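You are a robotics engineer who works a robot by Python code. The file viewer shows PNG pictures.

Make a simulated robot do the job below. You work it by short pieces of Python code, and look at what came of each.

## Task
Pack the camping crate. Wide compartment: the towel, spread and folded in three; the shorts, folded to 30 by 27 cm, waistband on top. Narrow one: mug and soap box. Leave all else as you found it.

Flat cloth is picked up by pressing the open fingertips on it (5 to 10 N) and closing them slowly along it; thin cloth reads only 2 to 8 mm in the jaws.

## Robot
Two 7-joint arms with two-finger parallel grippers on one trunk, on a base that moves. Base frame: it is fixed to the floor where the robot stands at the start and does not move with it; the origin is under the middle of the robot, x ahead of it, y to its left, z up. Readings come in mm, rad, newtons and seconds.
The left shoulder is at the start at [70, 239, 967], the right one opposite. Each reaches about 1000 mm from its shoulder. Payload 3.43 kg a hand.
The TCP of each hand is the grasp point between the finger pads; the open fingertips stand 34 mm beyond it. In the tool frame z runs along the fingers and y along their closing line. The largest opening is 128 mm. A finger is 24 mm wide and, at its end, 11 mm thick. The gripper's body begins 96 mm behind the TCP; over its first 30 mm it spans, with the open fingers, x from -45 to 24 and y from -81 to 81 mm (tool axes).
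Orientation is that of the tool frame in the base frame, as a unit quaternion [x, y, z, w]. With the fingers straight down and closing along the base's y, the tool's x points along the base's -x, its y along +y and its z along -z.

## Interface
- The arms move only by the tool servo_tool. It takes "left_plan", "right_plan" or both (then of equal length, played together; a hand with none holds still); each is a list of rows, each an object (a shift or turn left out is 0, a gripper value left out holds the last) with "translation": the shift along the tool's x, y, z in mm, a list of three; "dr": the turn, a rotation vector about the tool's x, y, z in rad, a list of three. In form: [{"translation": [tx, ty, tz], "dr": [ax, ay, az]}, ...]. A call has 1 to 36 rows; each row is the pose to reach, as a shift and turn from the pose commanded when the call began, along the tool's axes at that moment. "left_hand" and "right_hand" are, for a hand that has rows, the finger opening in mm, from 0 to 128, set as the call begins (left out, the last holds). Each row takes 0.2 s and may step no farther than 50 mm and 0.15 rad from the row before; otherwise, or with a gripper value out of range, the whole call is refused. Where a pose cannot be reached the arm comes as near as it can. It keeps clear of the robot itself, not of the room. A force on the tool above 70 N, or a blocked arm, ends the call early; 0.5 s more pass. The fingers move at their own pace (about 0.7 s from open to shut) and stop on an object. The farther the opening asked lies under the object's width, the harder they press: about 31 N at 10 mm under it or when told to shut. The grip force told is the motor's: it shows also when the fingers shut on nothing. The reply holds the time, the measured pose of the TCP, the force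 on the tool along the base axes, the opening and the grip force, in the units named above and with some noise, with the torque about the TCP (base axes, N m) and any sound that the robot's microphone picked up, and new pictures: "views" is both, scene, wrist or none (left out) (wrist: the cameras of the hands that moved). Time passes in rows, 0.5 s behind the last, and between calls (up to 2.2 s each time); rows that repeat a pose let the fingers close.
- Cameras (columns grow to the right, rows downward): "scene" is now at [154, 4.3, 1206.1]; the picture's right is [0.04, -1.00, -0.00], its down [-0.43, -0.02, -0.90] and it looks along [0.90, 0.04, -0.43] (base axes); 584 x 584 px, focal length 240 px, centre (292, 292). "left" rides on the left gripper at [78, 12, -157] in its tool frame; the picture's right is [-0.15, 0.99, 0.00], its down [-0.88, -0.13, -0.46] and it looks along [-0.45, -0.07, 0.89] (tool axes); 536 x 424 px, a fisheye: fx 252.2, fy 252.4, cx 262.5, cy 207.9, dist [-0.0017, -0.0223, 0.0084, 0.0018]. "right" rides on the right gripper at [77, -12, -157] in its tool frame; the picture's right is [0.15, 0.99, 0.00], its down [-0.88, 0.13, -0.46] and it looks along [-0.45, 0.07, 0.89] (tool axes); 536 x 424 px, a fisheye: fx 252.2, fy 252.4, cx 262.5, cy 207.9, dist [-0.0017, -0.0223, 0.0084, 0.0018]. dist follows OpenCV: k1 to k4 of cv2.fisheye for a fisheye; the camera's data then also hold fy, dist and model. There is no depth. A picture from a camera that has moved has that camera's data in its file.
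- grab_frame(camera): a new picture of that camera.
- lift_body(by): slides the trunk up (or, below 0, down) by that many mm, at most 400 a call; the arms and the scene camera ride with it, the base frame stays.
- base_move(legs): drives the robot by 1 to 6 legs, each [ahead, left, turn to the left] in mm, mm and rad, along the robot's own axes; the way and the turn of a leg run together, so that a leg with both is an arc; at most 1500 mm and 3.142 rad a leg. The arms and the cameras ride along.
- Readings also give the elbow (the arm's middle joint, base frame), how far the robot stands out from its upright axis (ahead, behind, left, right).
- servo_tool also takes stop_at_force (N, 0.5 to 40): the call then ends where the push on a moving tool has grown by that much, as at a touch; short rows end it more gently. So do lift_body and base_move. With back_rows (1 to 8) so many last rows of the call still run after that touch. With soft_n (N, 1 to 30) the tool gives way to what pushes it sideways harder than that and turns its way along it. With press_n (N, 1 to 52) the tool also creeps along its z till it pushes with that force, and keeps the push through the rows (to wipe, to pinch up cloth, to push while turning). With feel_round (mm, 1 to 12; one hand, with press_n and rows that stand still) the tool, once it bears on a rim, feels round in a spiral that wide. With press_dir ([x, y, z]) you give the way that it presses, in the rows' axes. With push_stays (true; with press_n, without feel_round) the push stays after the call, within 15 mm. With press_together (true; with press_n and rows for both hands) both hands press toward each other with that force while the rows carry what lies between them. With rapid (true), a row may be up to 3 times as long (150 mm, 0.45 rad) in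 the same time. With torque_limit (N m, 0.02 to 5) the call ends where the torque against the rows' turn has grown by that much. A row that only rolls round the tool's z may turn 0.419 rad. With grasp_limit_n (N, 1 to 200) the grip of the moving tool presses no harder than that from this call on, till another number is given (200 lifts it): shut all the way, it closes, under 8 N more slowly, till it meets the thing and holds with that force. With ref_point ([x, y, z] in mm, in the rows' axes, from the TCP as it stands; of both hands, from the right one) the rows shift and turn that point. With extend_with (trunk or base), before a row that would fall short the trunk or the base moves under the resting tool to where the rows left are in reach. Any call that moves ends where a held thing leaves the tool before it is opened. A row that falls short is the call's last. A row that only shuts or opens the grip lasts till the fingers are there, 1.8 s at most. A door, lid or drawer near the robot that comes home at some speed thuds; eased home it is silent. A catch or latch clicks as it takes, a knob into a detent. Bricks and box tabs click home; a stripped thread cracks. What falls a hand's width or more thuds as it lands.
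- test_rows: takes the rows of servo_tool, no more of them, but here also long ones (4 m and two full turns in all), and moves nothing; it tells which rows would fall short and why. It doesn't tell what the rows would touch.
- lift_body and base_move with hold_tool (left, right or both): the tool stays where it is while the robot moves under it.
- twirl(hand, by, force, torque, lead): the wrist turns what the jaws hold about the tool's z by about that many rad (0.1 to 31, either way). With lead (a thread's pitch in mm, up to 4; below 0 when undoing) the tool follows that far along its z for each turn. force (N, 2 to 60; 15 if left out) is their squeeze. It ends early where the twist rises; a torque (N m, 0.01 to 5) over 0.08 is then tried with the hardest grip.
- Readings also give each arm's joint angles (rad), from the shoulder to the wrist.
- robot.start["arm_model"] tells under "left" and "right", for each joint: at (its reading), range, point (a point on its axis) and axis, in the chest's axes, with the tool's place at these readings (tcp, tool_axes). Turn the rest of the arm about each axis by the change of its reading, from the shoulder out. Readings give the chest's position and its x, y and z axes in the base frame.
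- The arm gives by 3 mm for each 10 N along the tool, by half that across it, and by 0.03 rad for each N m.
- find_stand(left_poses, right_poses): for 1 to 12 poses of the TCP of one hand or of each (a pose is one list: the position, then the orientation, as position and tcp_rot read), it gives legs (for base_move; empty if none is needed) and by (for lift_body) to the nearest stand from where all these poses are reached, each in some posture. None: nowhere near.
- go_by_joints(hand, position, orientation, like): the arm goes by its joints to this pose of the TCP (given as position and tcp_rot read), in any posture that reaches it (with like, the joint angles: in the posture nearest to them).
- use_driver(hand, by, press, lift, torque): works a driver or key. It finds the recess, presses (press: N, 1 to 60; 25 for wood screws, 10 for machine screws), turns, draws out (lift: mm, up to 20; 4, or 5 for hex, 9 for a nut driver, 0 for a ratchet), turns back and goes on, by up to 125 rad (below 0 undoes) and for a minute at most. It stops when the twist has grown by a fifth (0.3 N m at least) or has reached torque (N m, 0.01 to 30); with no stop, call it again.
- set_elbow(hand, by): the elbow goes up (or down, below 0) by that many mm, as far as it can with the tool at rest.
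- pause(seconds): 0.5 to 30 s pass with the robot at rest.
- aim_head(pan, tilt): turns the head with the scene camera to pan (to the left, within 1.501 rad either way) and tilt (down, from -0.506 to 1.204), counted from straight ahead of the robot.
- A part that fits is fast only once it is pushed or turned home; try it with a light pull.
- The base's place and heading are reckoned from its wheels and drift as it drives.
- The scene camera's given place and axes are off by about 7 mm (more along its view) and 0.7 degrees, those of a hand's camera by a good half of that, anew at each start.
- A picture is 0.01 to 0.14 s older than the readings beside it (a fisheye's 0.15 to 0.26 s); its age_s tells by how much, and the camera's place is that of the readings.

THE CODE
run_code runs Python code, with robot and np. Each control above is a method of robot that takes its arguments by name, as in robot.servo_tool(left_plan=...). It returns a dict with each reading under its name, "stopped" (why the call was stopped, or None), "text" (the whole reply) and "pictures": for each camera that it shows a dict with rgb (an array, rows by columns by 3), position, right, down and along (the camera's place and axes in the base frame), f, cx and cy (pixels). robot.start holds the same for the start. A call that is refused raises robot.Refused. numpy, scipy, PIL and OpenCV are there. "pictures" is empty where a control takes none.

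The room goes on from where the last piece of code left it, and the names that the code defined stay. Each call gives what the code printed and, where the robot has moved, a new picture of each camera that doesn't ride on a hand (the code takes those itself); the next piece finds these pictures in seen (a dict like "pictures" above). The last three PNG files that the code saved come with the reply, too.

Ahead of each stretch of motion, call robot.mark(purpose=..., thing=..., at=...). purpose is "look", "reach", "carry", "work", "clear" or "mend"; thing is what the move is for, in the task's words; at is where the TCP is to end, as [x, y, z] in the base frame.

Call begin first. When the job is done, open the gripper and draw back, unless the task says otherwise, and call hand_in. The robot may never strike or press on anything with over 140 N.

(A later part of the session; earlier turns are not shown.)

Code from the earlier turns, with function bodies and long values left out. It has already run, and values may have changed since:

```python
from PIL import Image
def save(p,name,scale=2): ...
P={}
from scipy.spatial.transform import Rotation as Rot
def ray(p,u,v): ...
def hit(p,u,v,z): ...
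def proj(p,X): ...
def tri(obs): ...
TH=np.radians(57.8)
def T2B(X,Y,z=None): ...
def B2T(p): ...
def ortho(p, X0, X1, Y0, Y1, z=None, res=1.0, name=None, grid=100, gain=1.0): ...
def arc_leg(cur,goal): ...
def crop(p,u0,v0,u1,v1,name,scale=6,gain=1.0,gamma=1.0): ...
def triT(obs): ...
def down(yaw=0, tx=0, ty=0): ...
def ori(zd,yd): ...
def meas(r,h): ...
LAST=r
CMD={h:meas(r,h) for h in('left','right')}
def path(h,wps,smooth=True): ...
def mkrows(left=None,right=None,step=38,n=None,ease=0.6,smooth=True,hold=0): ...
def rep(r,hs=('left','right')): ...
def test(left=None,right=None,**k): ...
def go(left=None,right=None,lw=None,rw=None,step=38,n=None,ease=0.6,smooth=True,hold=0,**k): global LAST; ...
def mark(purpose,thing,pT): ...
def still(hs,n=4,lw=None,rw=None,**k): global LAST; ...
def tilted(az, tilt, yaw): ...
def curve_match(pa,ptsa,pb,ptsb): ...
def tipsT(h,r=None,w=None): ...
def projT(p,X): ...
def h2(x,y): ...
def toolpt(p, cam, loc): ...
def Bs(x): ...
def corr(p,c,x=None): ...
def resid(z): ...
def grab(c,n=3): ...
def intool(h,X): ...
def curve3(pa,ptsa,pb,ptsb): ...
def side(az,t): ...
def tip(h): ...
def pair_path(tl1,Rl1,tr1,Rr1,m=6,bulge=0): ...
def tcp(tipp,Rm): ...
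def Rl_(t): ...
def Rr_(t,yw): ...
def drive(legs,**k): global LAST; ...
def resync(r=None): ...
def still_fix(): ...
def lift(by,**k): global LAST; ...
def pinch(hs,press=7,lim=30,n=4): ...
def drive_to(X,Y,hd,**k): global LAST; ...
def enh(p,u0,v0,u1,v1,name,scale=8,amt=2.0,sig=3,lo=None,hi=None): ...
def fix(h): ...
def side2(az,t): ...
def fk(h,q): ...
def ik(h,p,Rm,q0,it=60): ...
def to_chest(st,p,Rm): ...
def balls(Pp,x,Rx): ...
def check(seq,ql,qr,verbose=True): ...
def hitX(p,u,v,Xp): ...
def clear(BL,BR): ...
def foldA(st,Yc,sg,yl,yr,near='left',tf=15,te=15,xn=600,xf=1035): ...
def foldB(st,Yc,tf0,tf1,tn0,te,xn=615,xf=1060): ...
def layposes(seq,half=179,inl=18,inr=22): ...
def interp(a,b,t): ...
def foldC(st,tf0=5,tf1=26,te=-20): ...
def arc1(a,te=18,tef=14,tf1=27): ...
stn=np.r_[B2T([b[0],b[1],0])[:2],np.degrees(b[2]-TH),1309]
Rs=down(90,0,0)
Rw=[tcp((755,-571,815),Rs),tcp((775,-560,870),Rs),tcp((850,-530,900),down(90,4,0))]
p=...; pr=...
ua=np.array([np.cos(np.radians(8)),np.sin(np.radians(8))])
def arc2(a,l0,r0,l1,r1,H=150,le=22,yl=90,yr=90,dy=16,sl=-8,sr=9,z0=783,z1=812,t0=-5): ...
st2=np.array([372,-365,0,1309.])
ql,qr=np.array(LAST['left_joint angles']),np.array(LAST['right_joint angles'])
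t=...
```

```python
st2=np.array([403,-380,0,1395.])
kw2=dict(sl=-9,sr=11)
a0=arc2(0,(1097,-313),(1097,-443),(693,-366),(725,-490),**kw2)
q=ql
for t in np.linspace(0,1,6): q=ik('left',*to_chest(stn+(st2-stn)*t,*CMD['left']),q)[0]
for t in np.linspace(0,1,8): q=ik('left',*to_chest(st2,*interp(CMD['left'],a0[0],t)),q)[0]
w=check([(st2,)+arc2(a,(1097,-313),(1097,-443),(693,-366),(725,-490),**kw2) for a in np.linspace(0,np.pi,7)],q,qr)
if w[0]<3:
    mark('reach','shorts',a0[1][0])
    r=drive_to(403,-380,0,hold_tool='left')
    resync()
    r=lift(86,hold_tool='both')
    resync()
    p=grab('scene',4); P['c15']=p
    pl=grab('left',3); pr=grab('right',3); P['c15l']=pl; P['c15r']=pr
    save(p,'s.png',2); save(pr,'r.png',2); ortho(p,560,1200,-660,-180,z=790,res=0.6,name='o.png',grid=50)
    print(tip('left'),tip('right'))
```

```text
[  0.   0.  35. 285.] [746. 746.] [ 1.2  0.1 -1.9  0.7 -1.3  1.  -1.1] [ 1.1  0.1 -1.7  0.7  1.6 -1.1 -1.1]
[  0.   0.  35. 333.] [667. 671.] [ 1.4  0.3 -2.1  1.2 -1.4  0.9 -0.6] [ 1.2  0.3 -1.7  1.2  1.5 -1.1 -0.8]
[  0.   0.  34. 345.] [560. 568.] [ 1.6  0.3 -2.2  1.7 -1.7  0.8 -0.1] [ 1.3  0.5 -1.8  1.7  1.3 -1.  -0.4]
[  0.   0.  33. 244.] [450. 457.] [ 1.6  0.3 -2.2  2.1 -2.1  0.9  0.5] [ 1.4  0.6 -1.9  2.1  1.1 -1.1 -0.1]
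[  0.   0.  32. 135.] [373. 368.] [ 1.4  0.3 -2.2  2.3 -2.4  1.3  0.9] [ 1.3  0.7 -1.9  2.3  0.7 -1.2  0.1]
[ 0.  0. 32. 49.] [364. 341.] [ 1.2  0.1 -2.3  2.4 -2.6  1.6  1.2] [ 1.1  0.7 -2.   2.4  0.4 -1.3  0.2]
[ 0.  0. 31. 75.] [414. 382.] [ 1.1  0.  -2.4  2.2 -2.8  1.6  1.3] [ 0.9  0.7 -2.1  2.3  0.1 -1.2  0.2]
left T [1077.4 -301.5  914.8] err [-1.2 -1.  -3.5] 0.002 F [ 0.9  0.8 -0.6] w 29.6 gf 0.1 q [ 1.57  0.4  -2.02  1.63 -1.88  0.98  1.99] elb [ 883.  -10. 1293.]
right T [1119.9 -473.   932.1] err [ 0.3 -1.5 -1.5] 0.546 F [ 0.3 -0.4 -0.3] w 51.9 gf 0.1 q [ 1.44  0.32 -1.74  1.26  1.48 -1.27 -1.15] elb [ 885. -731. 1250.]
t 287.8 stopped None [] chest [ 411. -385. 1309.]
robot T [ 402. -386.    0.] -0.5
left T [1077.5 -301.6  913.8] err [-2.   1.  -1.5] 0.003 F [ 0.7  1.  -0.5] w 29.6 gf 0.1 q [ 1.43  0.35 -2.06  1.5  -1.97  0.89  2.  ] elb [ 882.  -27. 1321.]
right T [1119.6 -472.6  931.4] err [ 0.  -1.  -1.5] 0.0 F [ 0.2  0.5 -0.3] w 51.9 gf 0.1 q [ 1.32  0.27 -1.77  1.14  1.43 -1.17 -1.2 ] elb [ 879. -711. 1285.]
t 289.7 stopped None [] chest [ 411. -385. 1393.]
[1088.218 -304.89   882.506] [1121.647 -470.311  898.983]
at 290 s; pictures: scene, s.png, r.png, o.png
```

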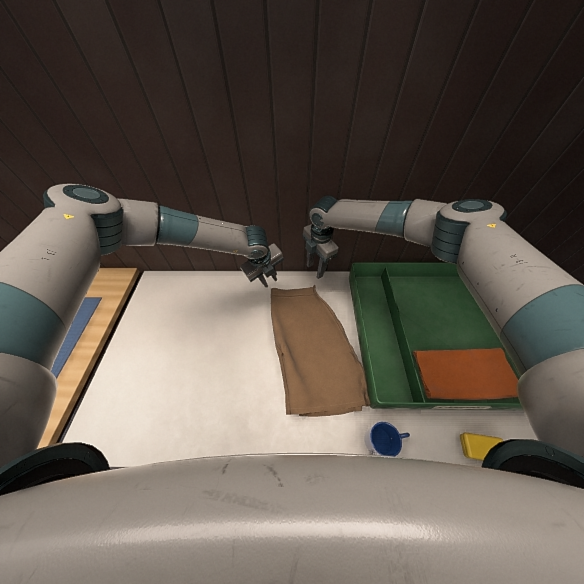

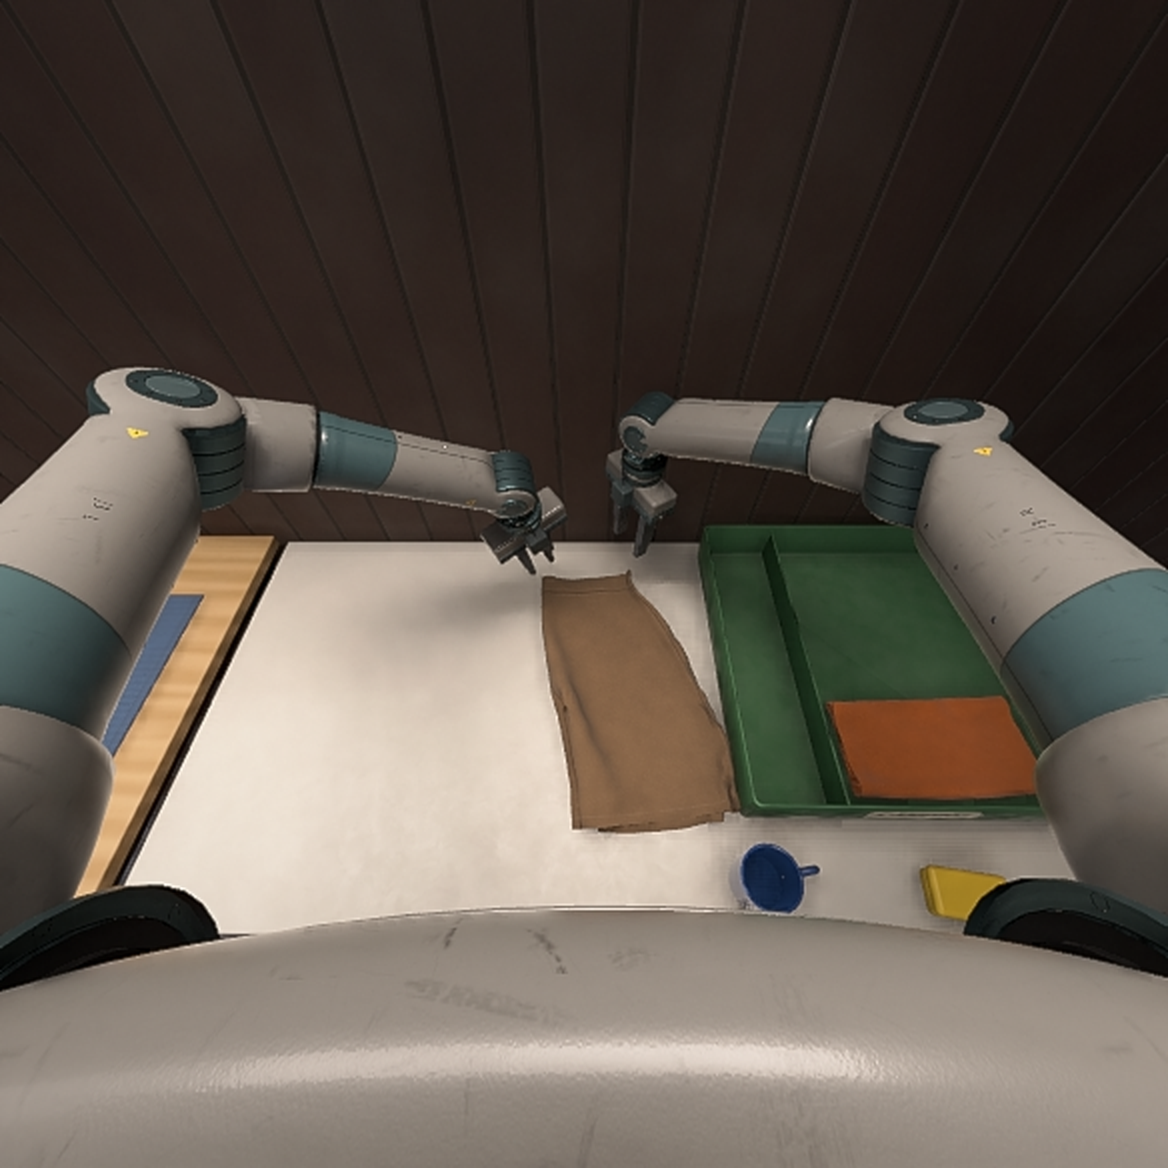

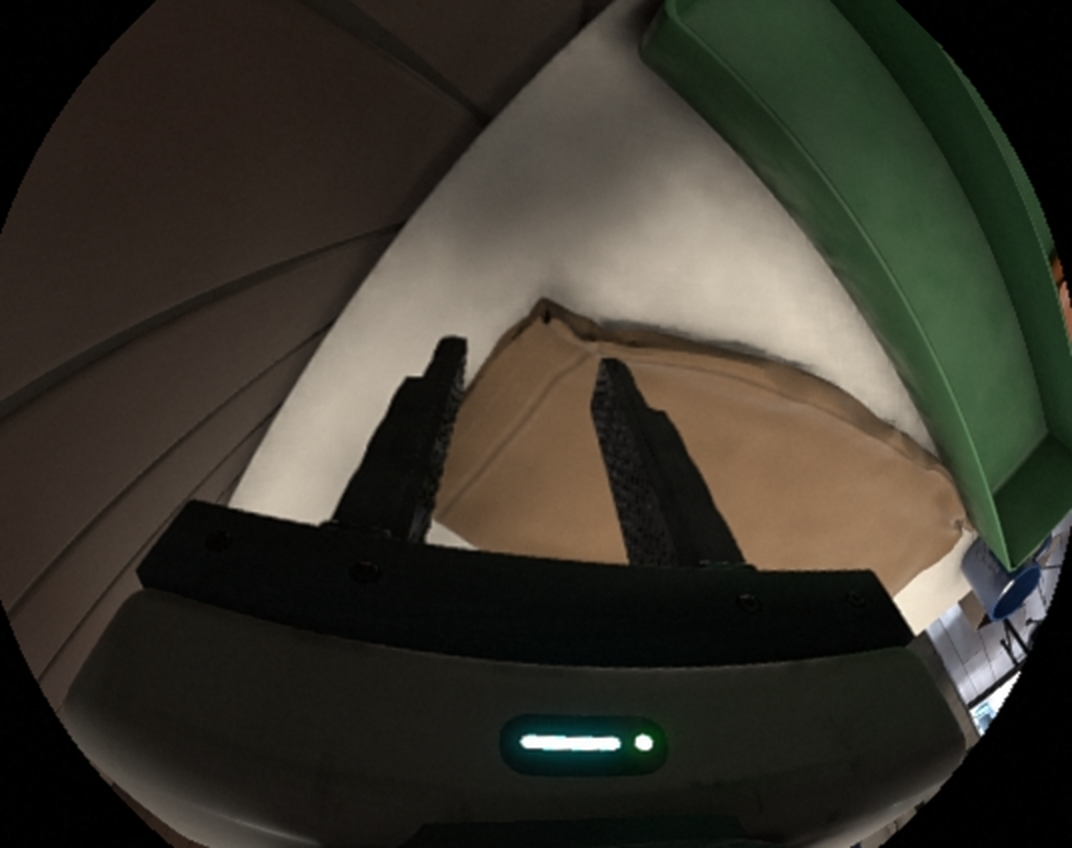

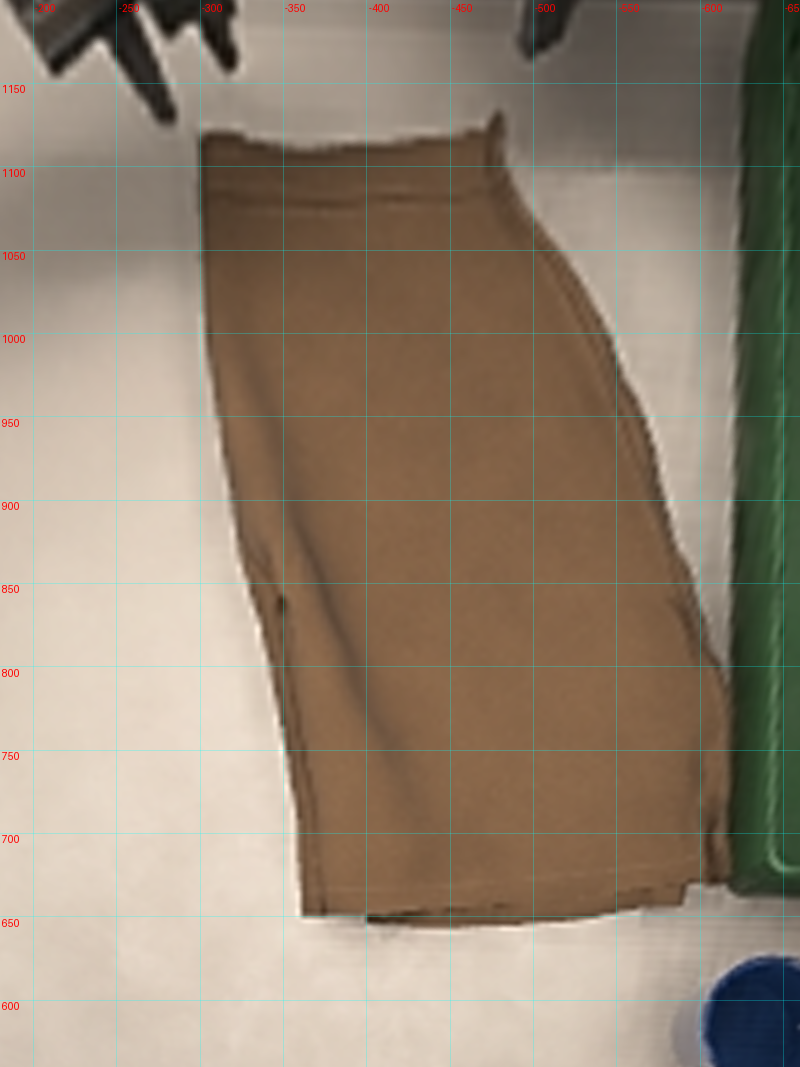

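```python
b=LAST['robot x, y, heading']; stn=np.r_[B2T([b[0],b[1],0])[:2],np.degrees(b[2]-TH),1393]
Rl2=down(90,-5,-9); Rr2=down(90,-5,11)
Lw=[tcp((1090,-308,872),down(170,8,-7)),tcp((1094,-318,850),down(125,1,-9)),tcp((1098,-326,822),Rl2)]
Rw=[tcp((1113,-470,880),down(110,1,7)),tcp((1105,-464,853),down(99,-2,10)),tcp((1098,-457,822),Rr2)]
seq=[(stn,CMD['left'],CMD['right'])]+[(stn,a,b_) for a,b_ in zip(Lw,Rw)]
check(seq,np.array(LAST['left_joint angles']),np.array(LAST['right_joint angles']))
t=test(Lw,Rw,step=38)
if 'every row' in t['text']:
    mark('reach','shorts',Rw[-1][0])
    go(Lw,Rw,lw=52,step=38)
    pl=grab('left',4); pr=grab('right',4); P['c16l']=pl; P['c16r']=pr
    save(pl,'l.png',2); save(pr,'r.png',2)
    a=ortho(pl,1020,1180,-520,-260,z=786,res=0.3,name='o1.png',grid=20,gain=1.4); a=ortho(pr,1020,1180,-520,-260,z=786,res=0.3,name='o2.png',grid=20,gain=1.4)
    W=Image.new('RGB',(867,1068)); W.paste(Image.open('o1.png'),(0,0)); W.paste(Image.open('o2.png'),(0,534)); W.save('o.png')
    save(pl,'l.png',2); save(pr,'r.png',2); W.save('o.png')
```

```text
[  0.   0.  43. 330.] [616. 690.] [ 1.4  0.3 -2.1  1.5 -1.9  0.9  2. ] [ 1.3  0.2 -1.8  1.1  1.4 -1.2 -1.2]
[  0.   0.  58. 329.] [646. 695.] [ 1.5  0.3 -2.2  1.3 -1.6  0.8  0.9] [ 1.3  0.3 -1.7  1.1  1.5 -1.1 -1.1]
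[  0.   0.  65. 319.] [687. 710.] [ 1.3  0.3 -2.   1.1 -1.4  0.9 -0.1] [ 1.2  0.2 -1.7  1.   1.6 -1.1 -1. ]
[  0.   0.  36. 303.] [729. 730.] [ 1.2  0.2 -1.9  0.8 -1.4  1.1 -1. ] [ 1.2  0.2 -1.7  0.8  1.6 -1.1 -1. ]
21 rows: every row is in reach
left T [1099.1 -318.5  855.1] err [-1.9  2.2 -0.4] 0.002 F [ 0.  -0.4  0. ] w 51.7 gf 0.0 q [ 1.25  0.19 -1.9   0.89 -1.38  1.03 -0.9 ] elb [ 878.  -99. 1251.]
right T [1101.3 -464.7  853.8] err [ 0.4 -1.2 -1.4] 0.005 F [0.3 0.4 0.7] w 51.9 gf 0.1 q [ 1.16  0.22 -1.64  0.88  1.56 -1.13 -0.94] elb [ 860. -688. 1220.]
t 295.2 stopped None ["left joints allow a turn about the tool's z of: [2.094, -4.014]", "right joints allow a turn about the tool's z of: [4.014, -1.92]"] chest [ 411. -385. 1394.]
at 295 s; pictures: scene, l.png, r.png, o.png
```

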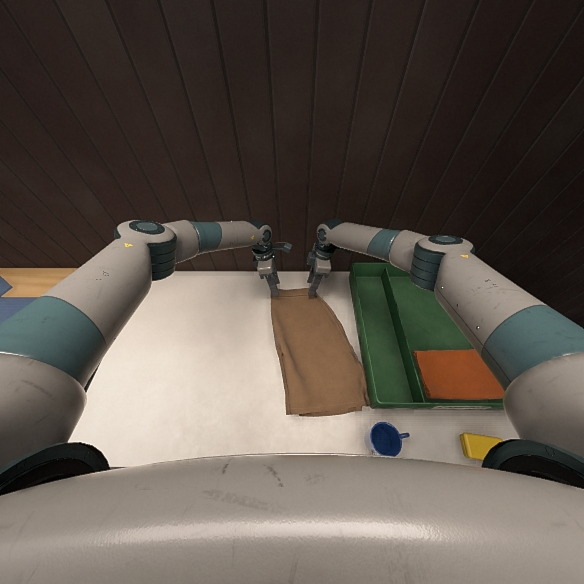

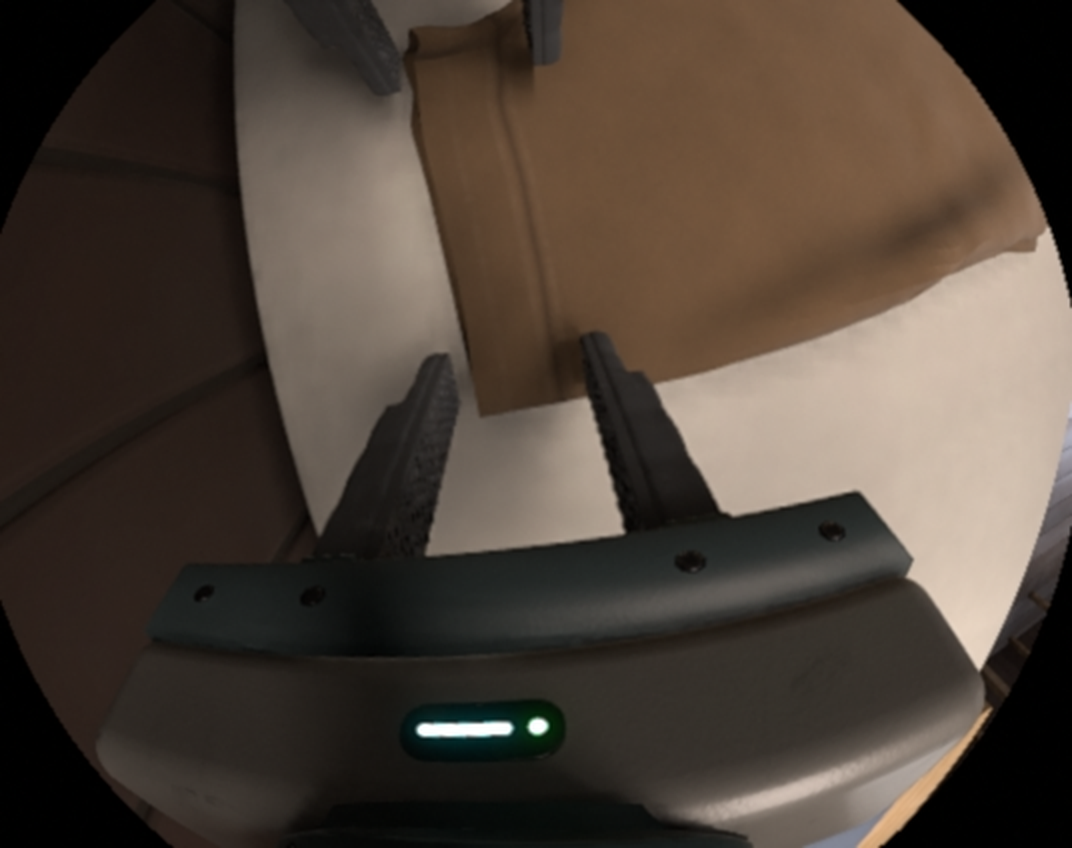

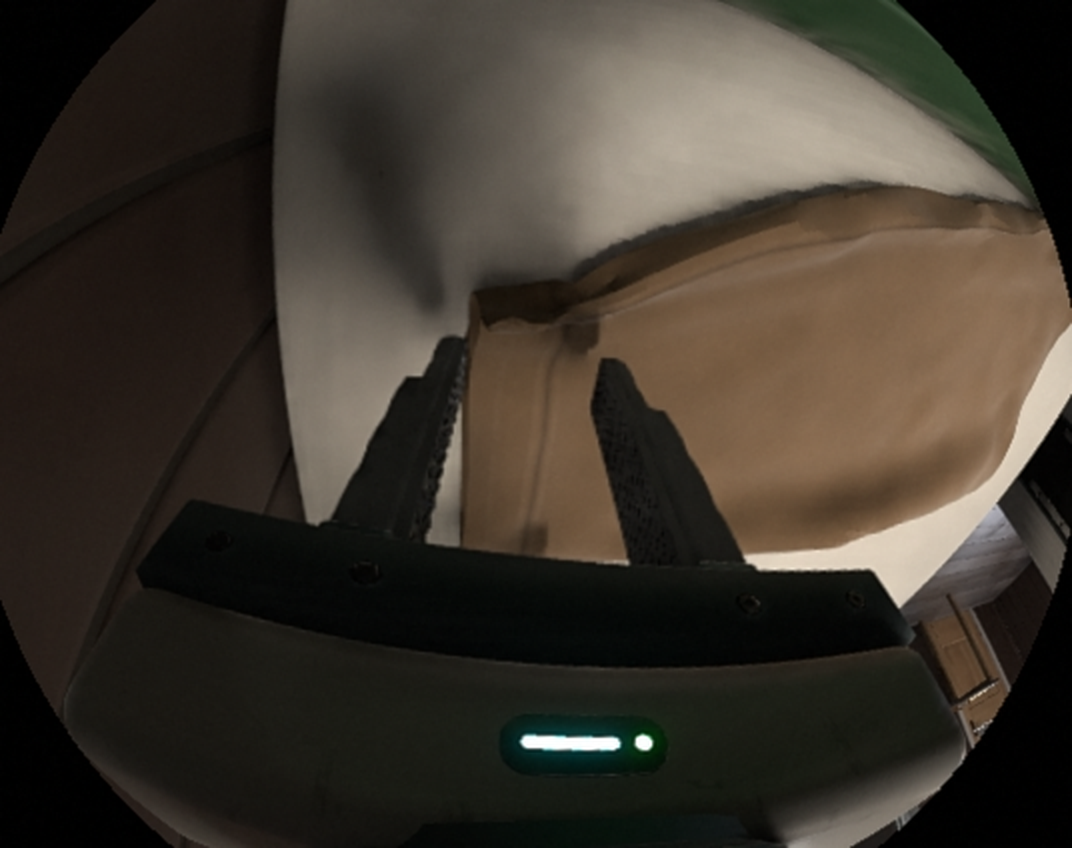

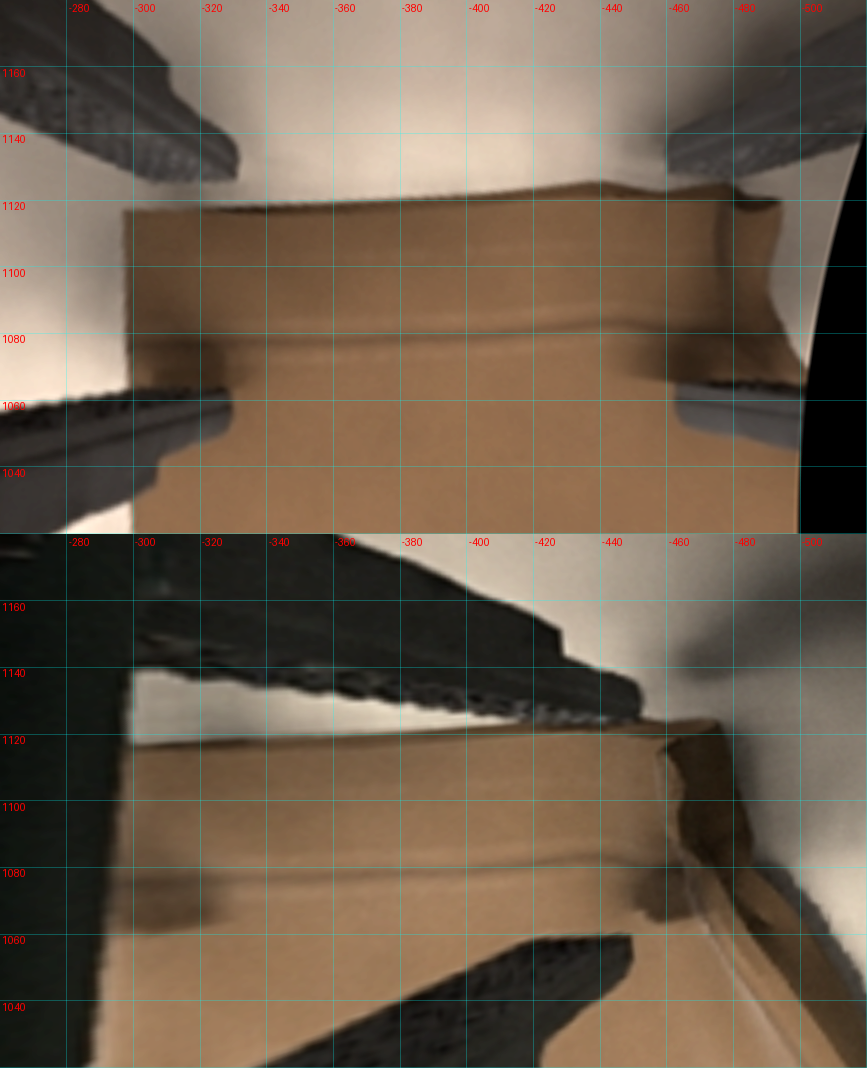

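```python
Rl2=down(91,-6.5,-8.5); Rr2=down(91,-6.5,10)
Lw=[tcp((1097.5,-326,794),Rl2)]; Rw=[tcp((1100,-454,794),Rr2)]
t=test(Lw,Rw,n=3)
if 'every row' in t['text']:
    mark('reach','shorts',Rw[-1][0])
    go(Lw,Rw,n=3)
    r=pinch(['left','right'],press=8)
    pl=grab('left',4); pr=grab('right',4); P['c17l']=pl; P['c17r']=pr
    save(pl,'l.png',2); save(pr,'r.png',2); print(tip('left'),tip('right'))
```

```text
3 rows: every row is in reach
left T [1099.4 -318.2  826.9] err [-1.9  2.8 -0.5] 0.006 F [ 0.   0.  -0.4] w 51.7 gf 0.1 q [ 1.2   0.13 -1.88  0.73 -1.35  1.06 -0.99] elb [ 871. -126. 1228.]
right T [1105.  -461.2  826.1] err [ 1.2 -1.3 -1.2] 0.001 F [0.6 0.2 0.6] w 52.1 gf 0.0 q [ 1.12  0.13 -1.62  0.68  1.58 -1.15 -1.08] elb [ 857. -649. 1204.]
t 296.3 stopped None ["left joints allow a turn about the tool's z of: [1.92, -4.014]", "right joints allow a turn about the tool's z of: [4.014, -1.745]"] chest [ 411. -385. 1394.]
left T [1098.8 -320.3  819.2] err [-2.6  0.7 -8.2] 0.004 F [0.4 0.1 3.4] w 51.7 gf 0.1 q [ 1.18  0.11 -1.88  0.69 -1.35  1.06 -1.01] elb [ 869. -134. 1221.]
right T [1104.3 -459.8  819.2] err [ 0.4  0.1 -8.1] 0.004 F [-0.3 -0.9  4.1] w 51.9 gf 0.0 q [ 1.1   0.11 -1.62  0.64  1.58 -1.14 -1.1 ] elb [ 856. -642. 1199.]
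t 297.3 stopped None ["left joints allow a turn about the tool's z of: [1.92, -4.014]", "right joints allow a turn about the tool's z of: [4.014, -1.745]"] chest [ 410. -385. 1394.]
left T [1098.3 -321.2  819.4] err [-3.  -0.3  0.2] 0.005 F [ 1.1 -0.7  7. ] w 6.3 gf 25.0 q [ 1.18  0.11 -1.88  0.69 -1.35  1.05 -1.01] elb [ 869. -134. 1221.]
right T [1103.6 -458.9  819.1] err [-0.2  1.  -0.1] 0.004 F [-1.3 -1.2  8.5] w 8.4 gf 12.8 q [ 1.1   0.1  -1.61  0.62  1.58 -1.15 -1.1 ] elb [ 855. -637. 1199.]
t 303.2 stopped None ["left joints allow a turn about the tool's z of: [1.92, -4.014]", "right joints allow a turn about the tool's z of: [4.014, -1.745]"] chest [ 409. -385. 1394.]
[1097.5   -326.     785.391] [1100.    -454.     784.784]
at 303 s; pictures: scene, l.png, r.png
```

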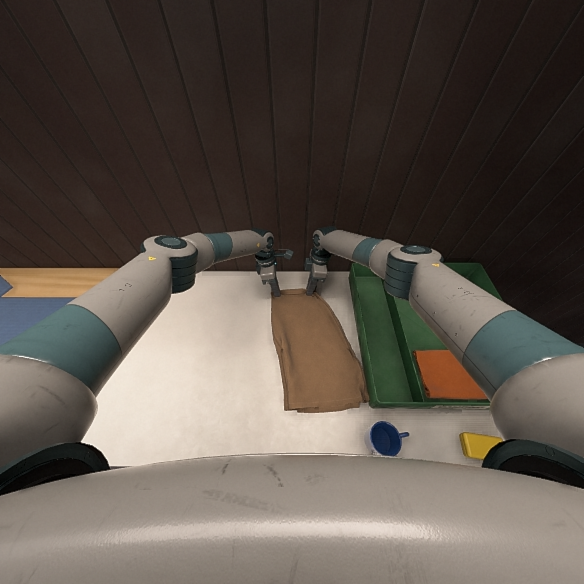

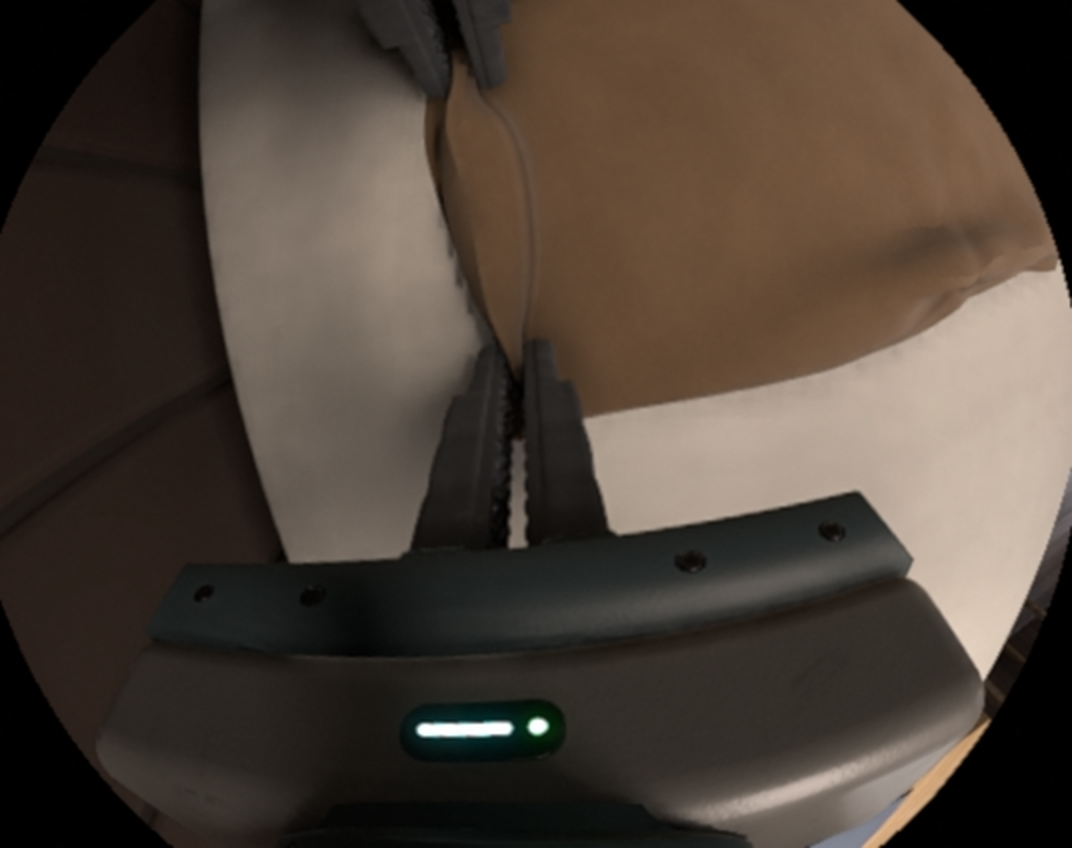

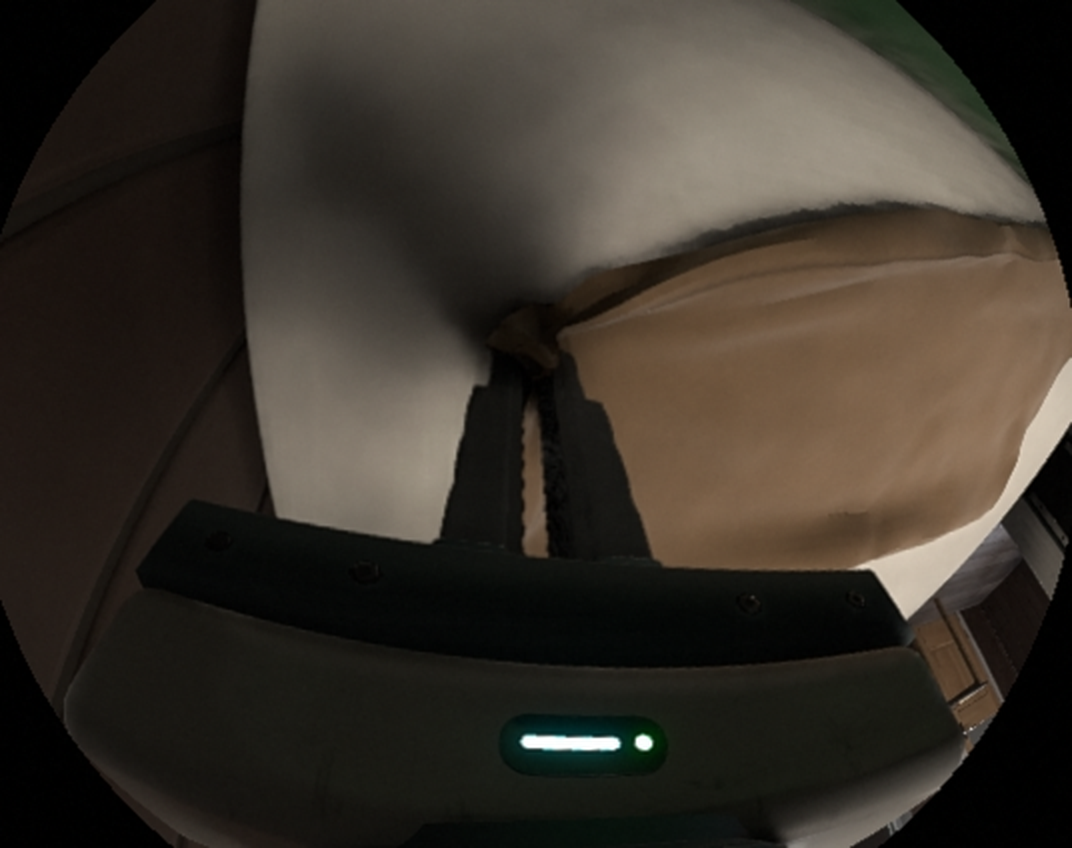

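```python
p=grab('scene',4); P['c17']=p
ortho(p,560,1200,-660,-180,z=788,res=0.6,name='o.png',grid=50)
crop(P['c17l'],170,0,330,240,'l.png',4,gain=1.6); crop(P['c17r'],220,110,350,220,'r.png',7,gain=3)
```

```text
at 303 s; pictures: o.png, l.png, r.png
```

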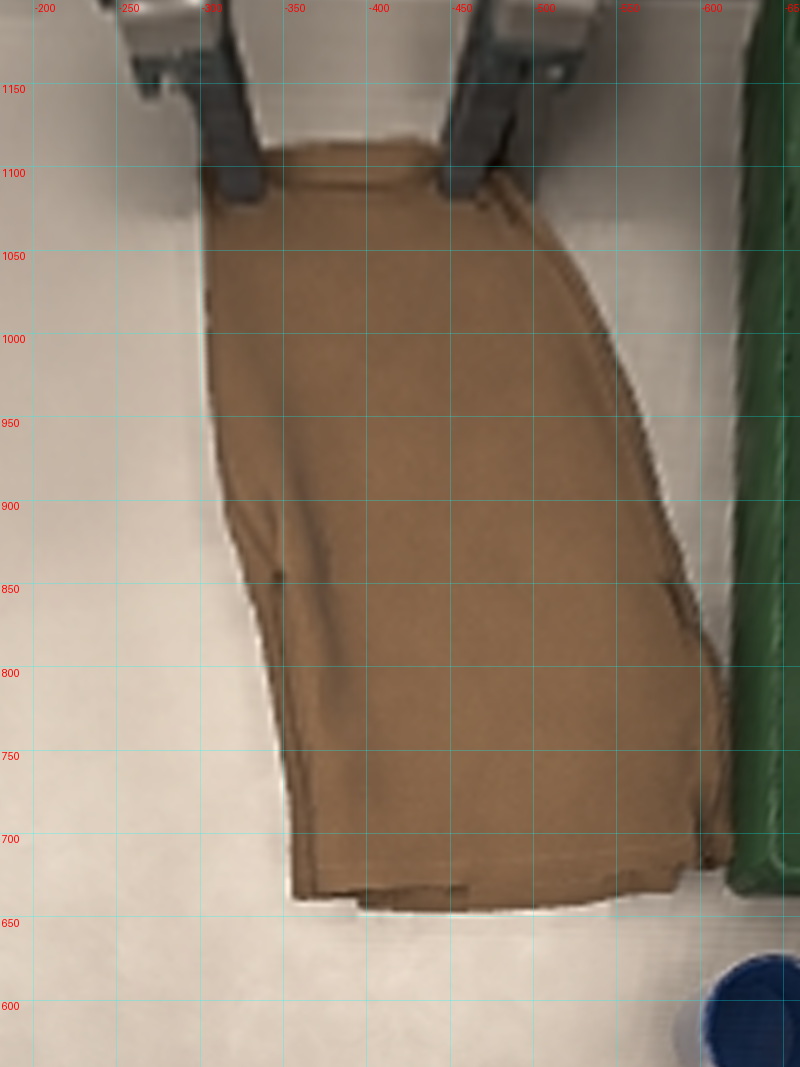

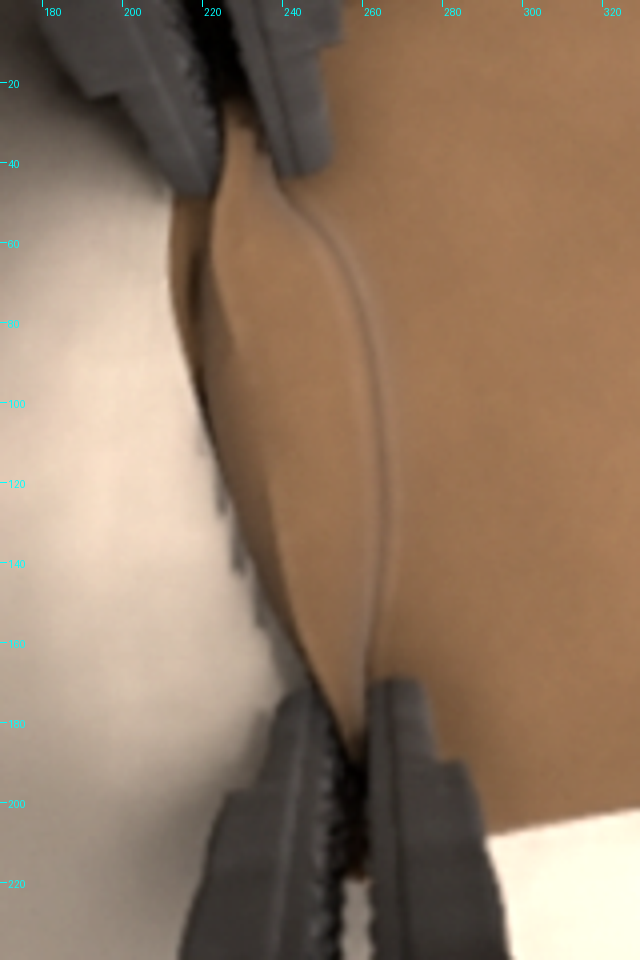

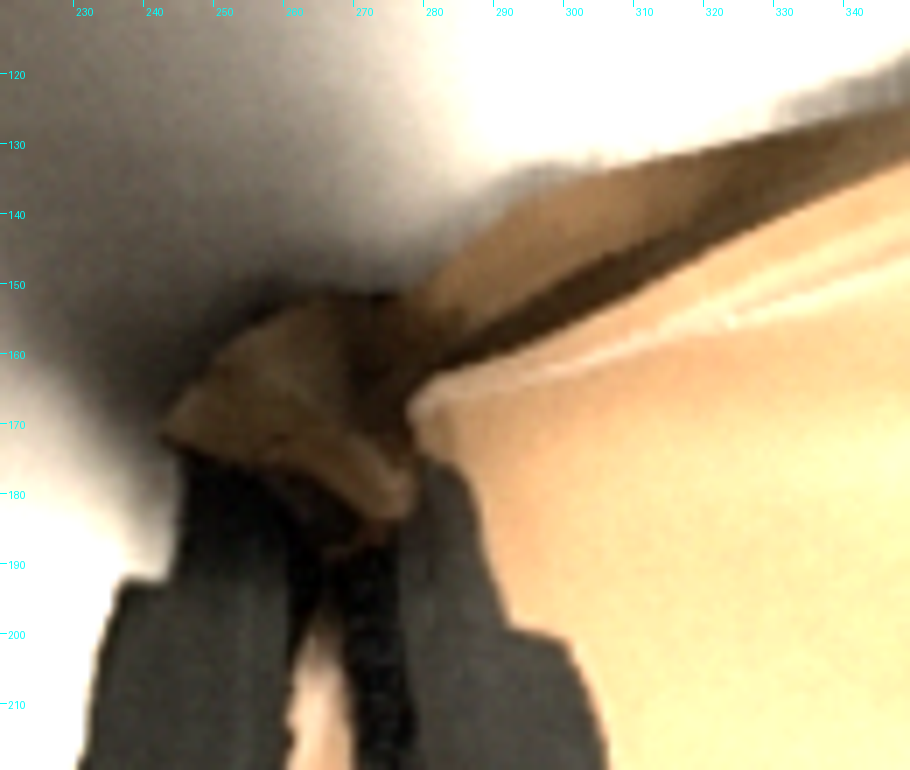

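```python
l0=tip('left')[:2].copy(); r0=tip('right')[:2].copy()
def arcW(a,l1=(683,-380),r1=(711,-505),le=24):
    return arc2(a,l0,r0,l1,r1,H=160,le=le,yl=91,yr=91,dy=11,sl=-8.5,sr=10,z0=785,z1=812,t0=-6.5)
A=[arcW(a) for a in np.linspace(0,np.pi,13)[1:]]
t=test([a[0] for a in A],[a[1] for a in A],step=30)
if 'every row' in t['text']:
    mark('work','shorts',A[-1][1][0])
    go([a[0] for a in A[:5]],[a[1] for a in A[:5]],step=24)
    p=grab('scene',4); P['c18']=p
    pl=grab('left',3); pr=grab('right',3); P['c18l']=pl; P['c18r']=pr
    crop(p,220,220,420,440,'s.png',5,gain=1.2); save(pl,'l.png',2); save(pr,'r.png',2)
```

```text
25 rows: every row is in reach
left T [ 935.1 -340.7  981.3] err [-4.8  0.6 -2.9] 0.003 F [ 0.6 -0.2 -0.7] w 5.9 gf 23.7 q [ 1.53  0.41 -2.04  1.95 -1.96  1.    0.21] elb [ 880.   -5. 1365.]
right T [ 950.9 -478.1  981.2] err [-1.7  1.  -2.9] 0.003 F [ 0.4  1.  -0.6] w 7.3 gf 9.1 q [ 1.29  0.59 -1.71  1.92  1.18 -1.18 -0.27] elb [ 831. -837. 1288.]
t 306.9 stopped None ["left joints allow a turn about the tool's z of: [3.491, -3.491]", "right joints allow a turn about the tool's z of: [3.84, -2.967]"] chest [ 410. -386. 1395.]
at 307 s; pictures: scene, s.png, l.png, r.png
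```

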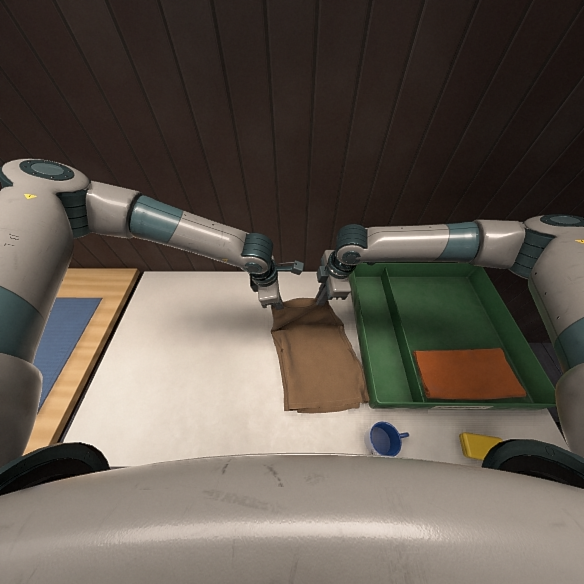

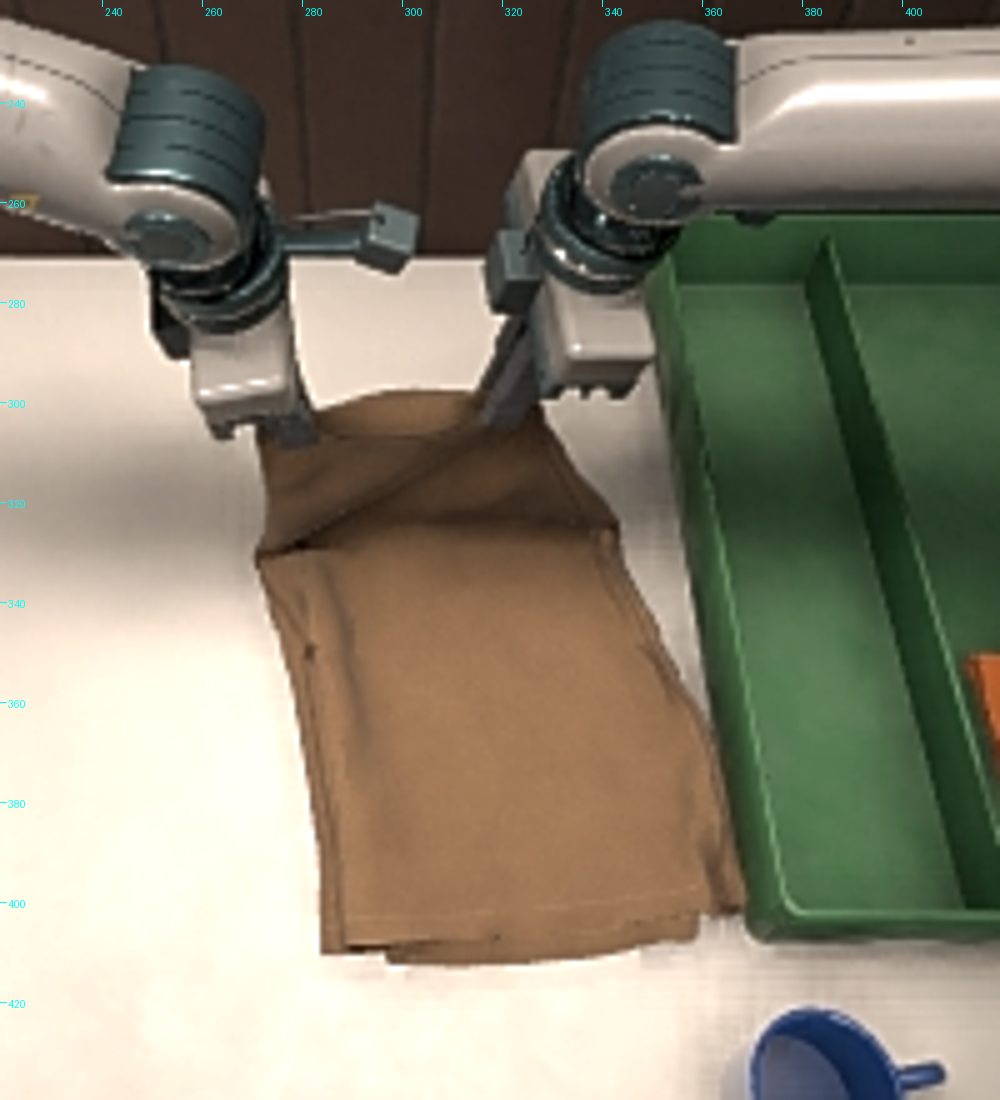

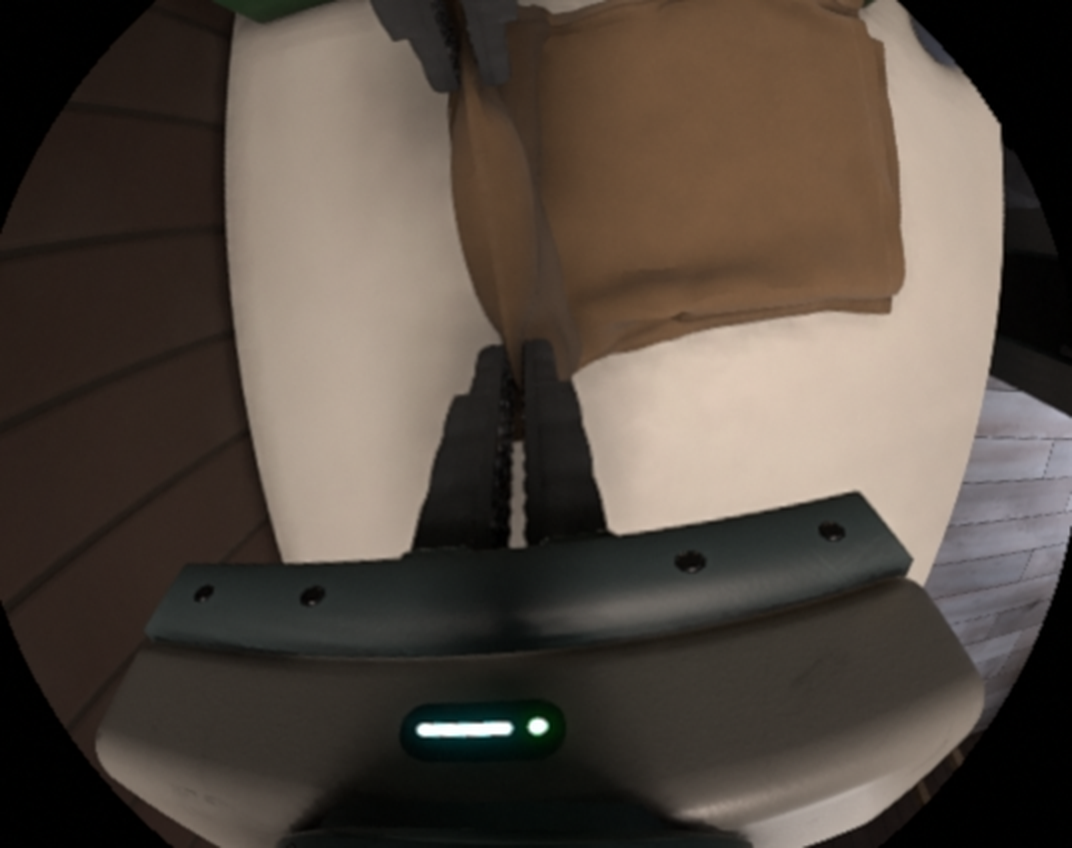

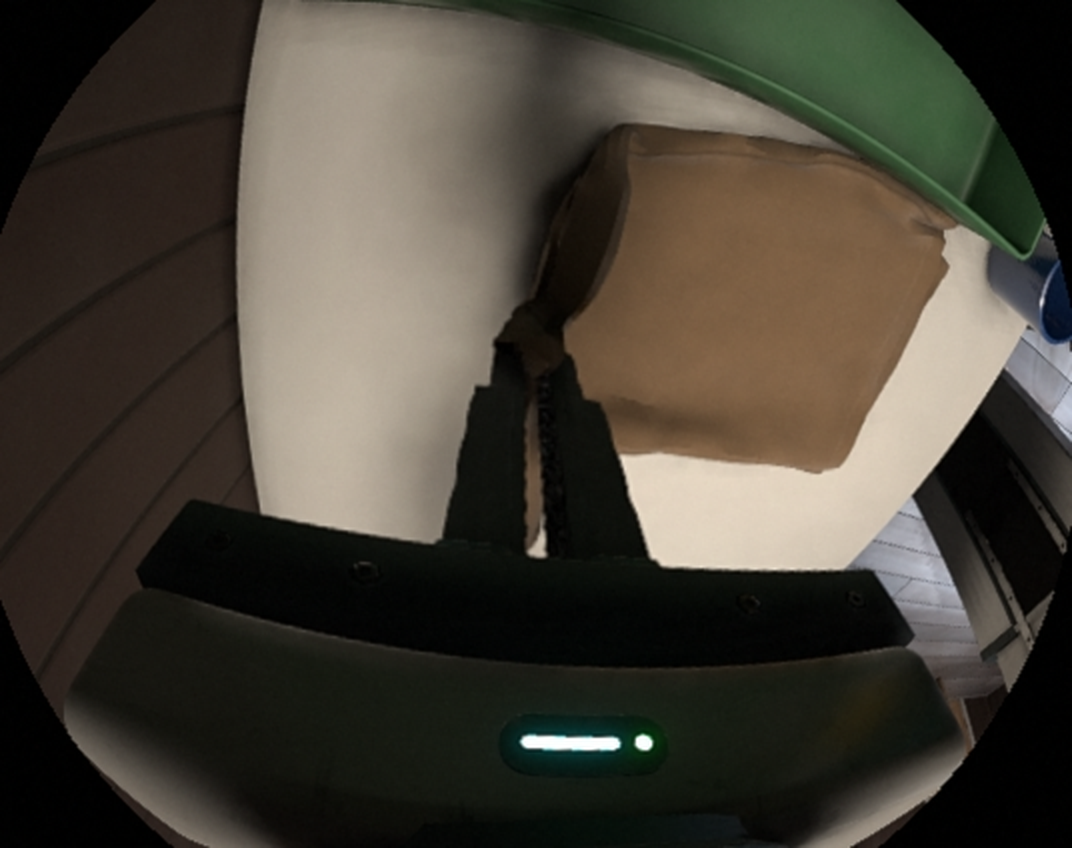

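```python
A=[arcW(a,l1=(687,-380),r1=(713,-506),le=26) for a in np.linspace(0,np.pi,13)[1:]]
t=test([a[0] for a in A[5:]],[a[1] for a in A[5:]],step=24)
if 'every row' in t['text']:
    mark('work','shorts',A[-1][1][0])
    go([a[0] for a in A[5:]],[a[1] for a in A[5:]],step=24)
    p=grab('scene',4); P['c19']=p
    pl=grab('left',3); pr=grab('right',3); P['c19l']=pl; P['c19r']=pr
    ortho(p,560,1000,-660,-260,z=795,res=0.5,name='o.png',grid=50); save(pl,'l.png',2); save(pr,'r.png',2)
```

```text
18 rows: every row is in reach
left T [ 666.9 -378.8  839.6] err [-4.6 -0.7 -2.6] 0.004 F [0.2 0.4 0.7] w 5.9 gf 23.5 q [ 0.97  0.02 -2.4   2.19 -2.86  1.76  1.18] elb [ 817. -164. 1134.]
right T [ 697.6 -513.9  839.1] err [-2.   0.5 -3. ] 0.004 F [0.  1.4 2.5] w 7.1 gf 8.9 q [ 0.74  0.72 -2.04  2.33 -0.1  -1.31  0.2 ] elb [ 689. -887. 1132.]
t 311.0 stopped None ["left joints allow a turn about the tool's z of: [4.363, -1.745]", "right joints allow a turn about the tool's z of: [4.712, -3.665]"] chest [ 407. -387. 1394.]
at 311 s; pictures: scene, o.png, l.png, r.png
```

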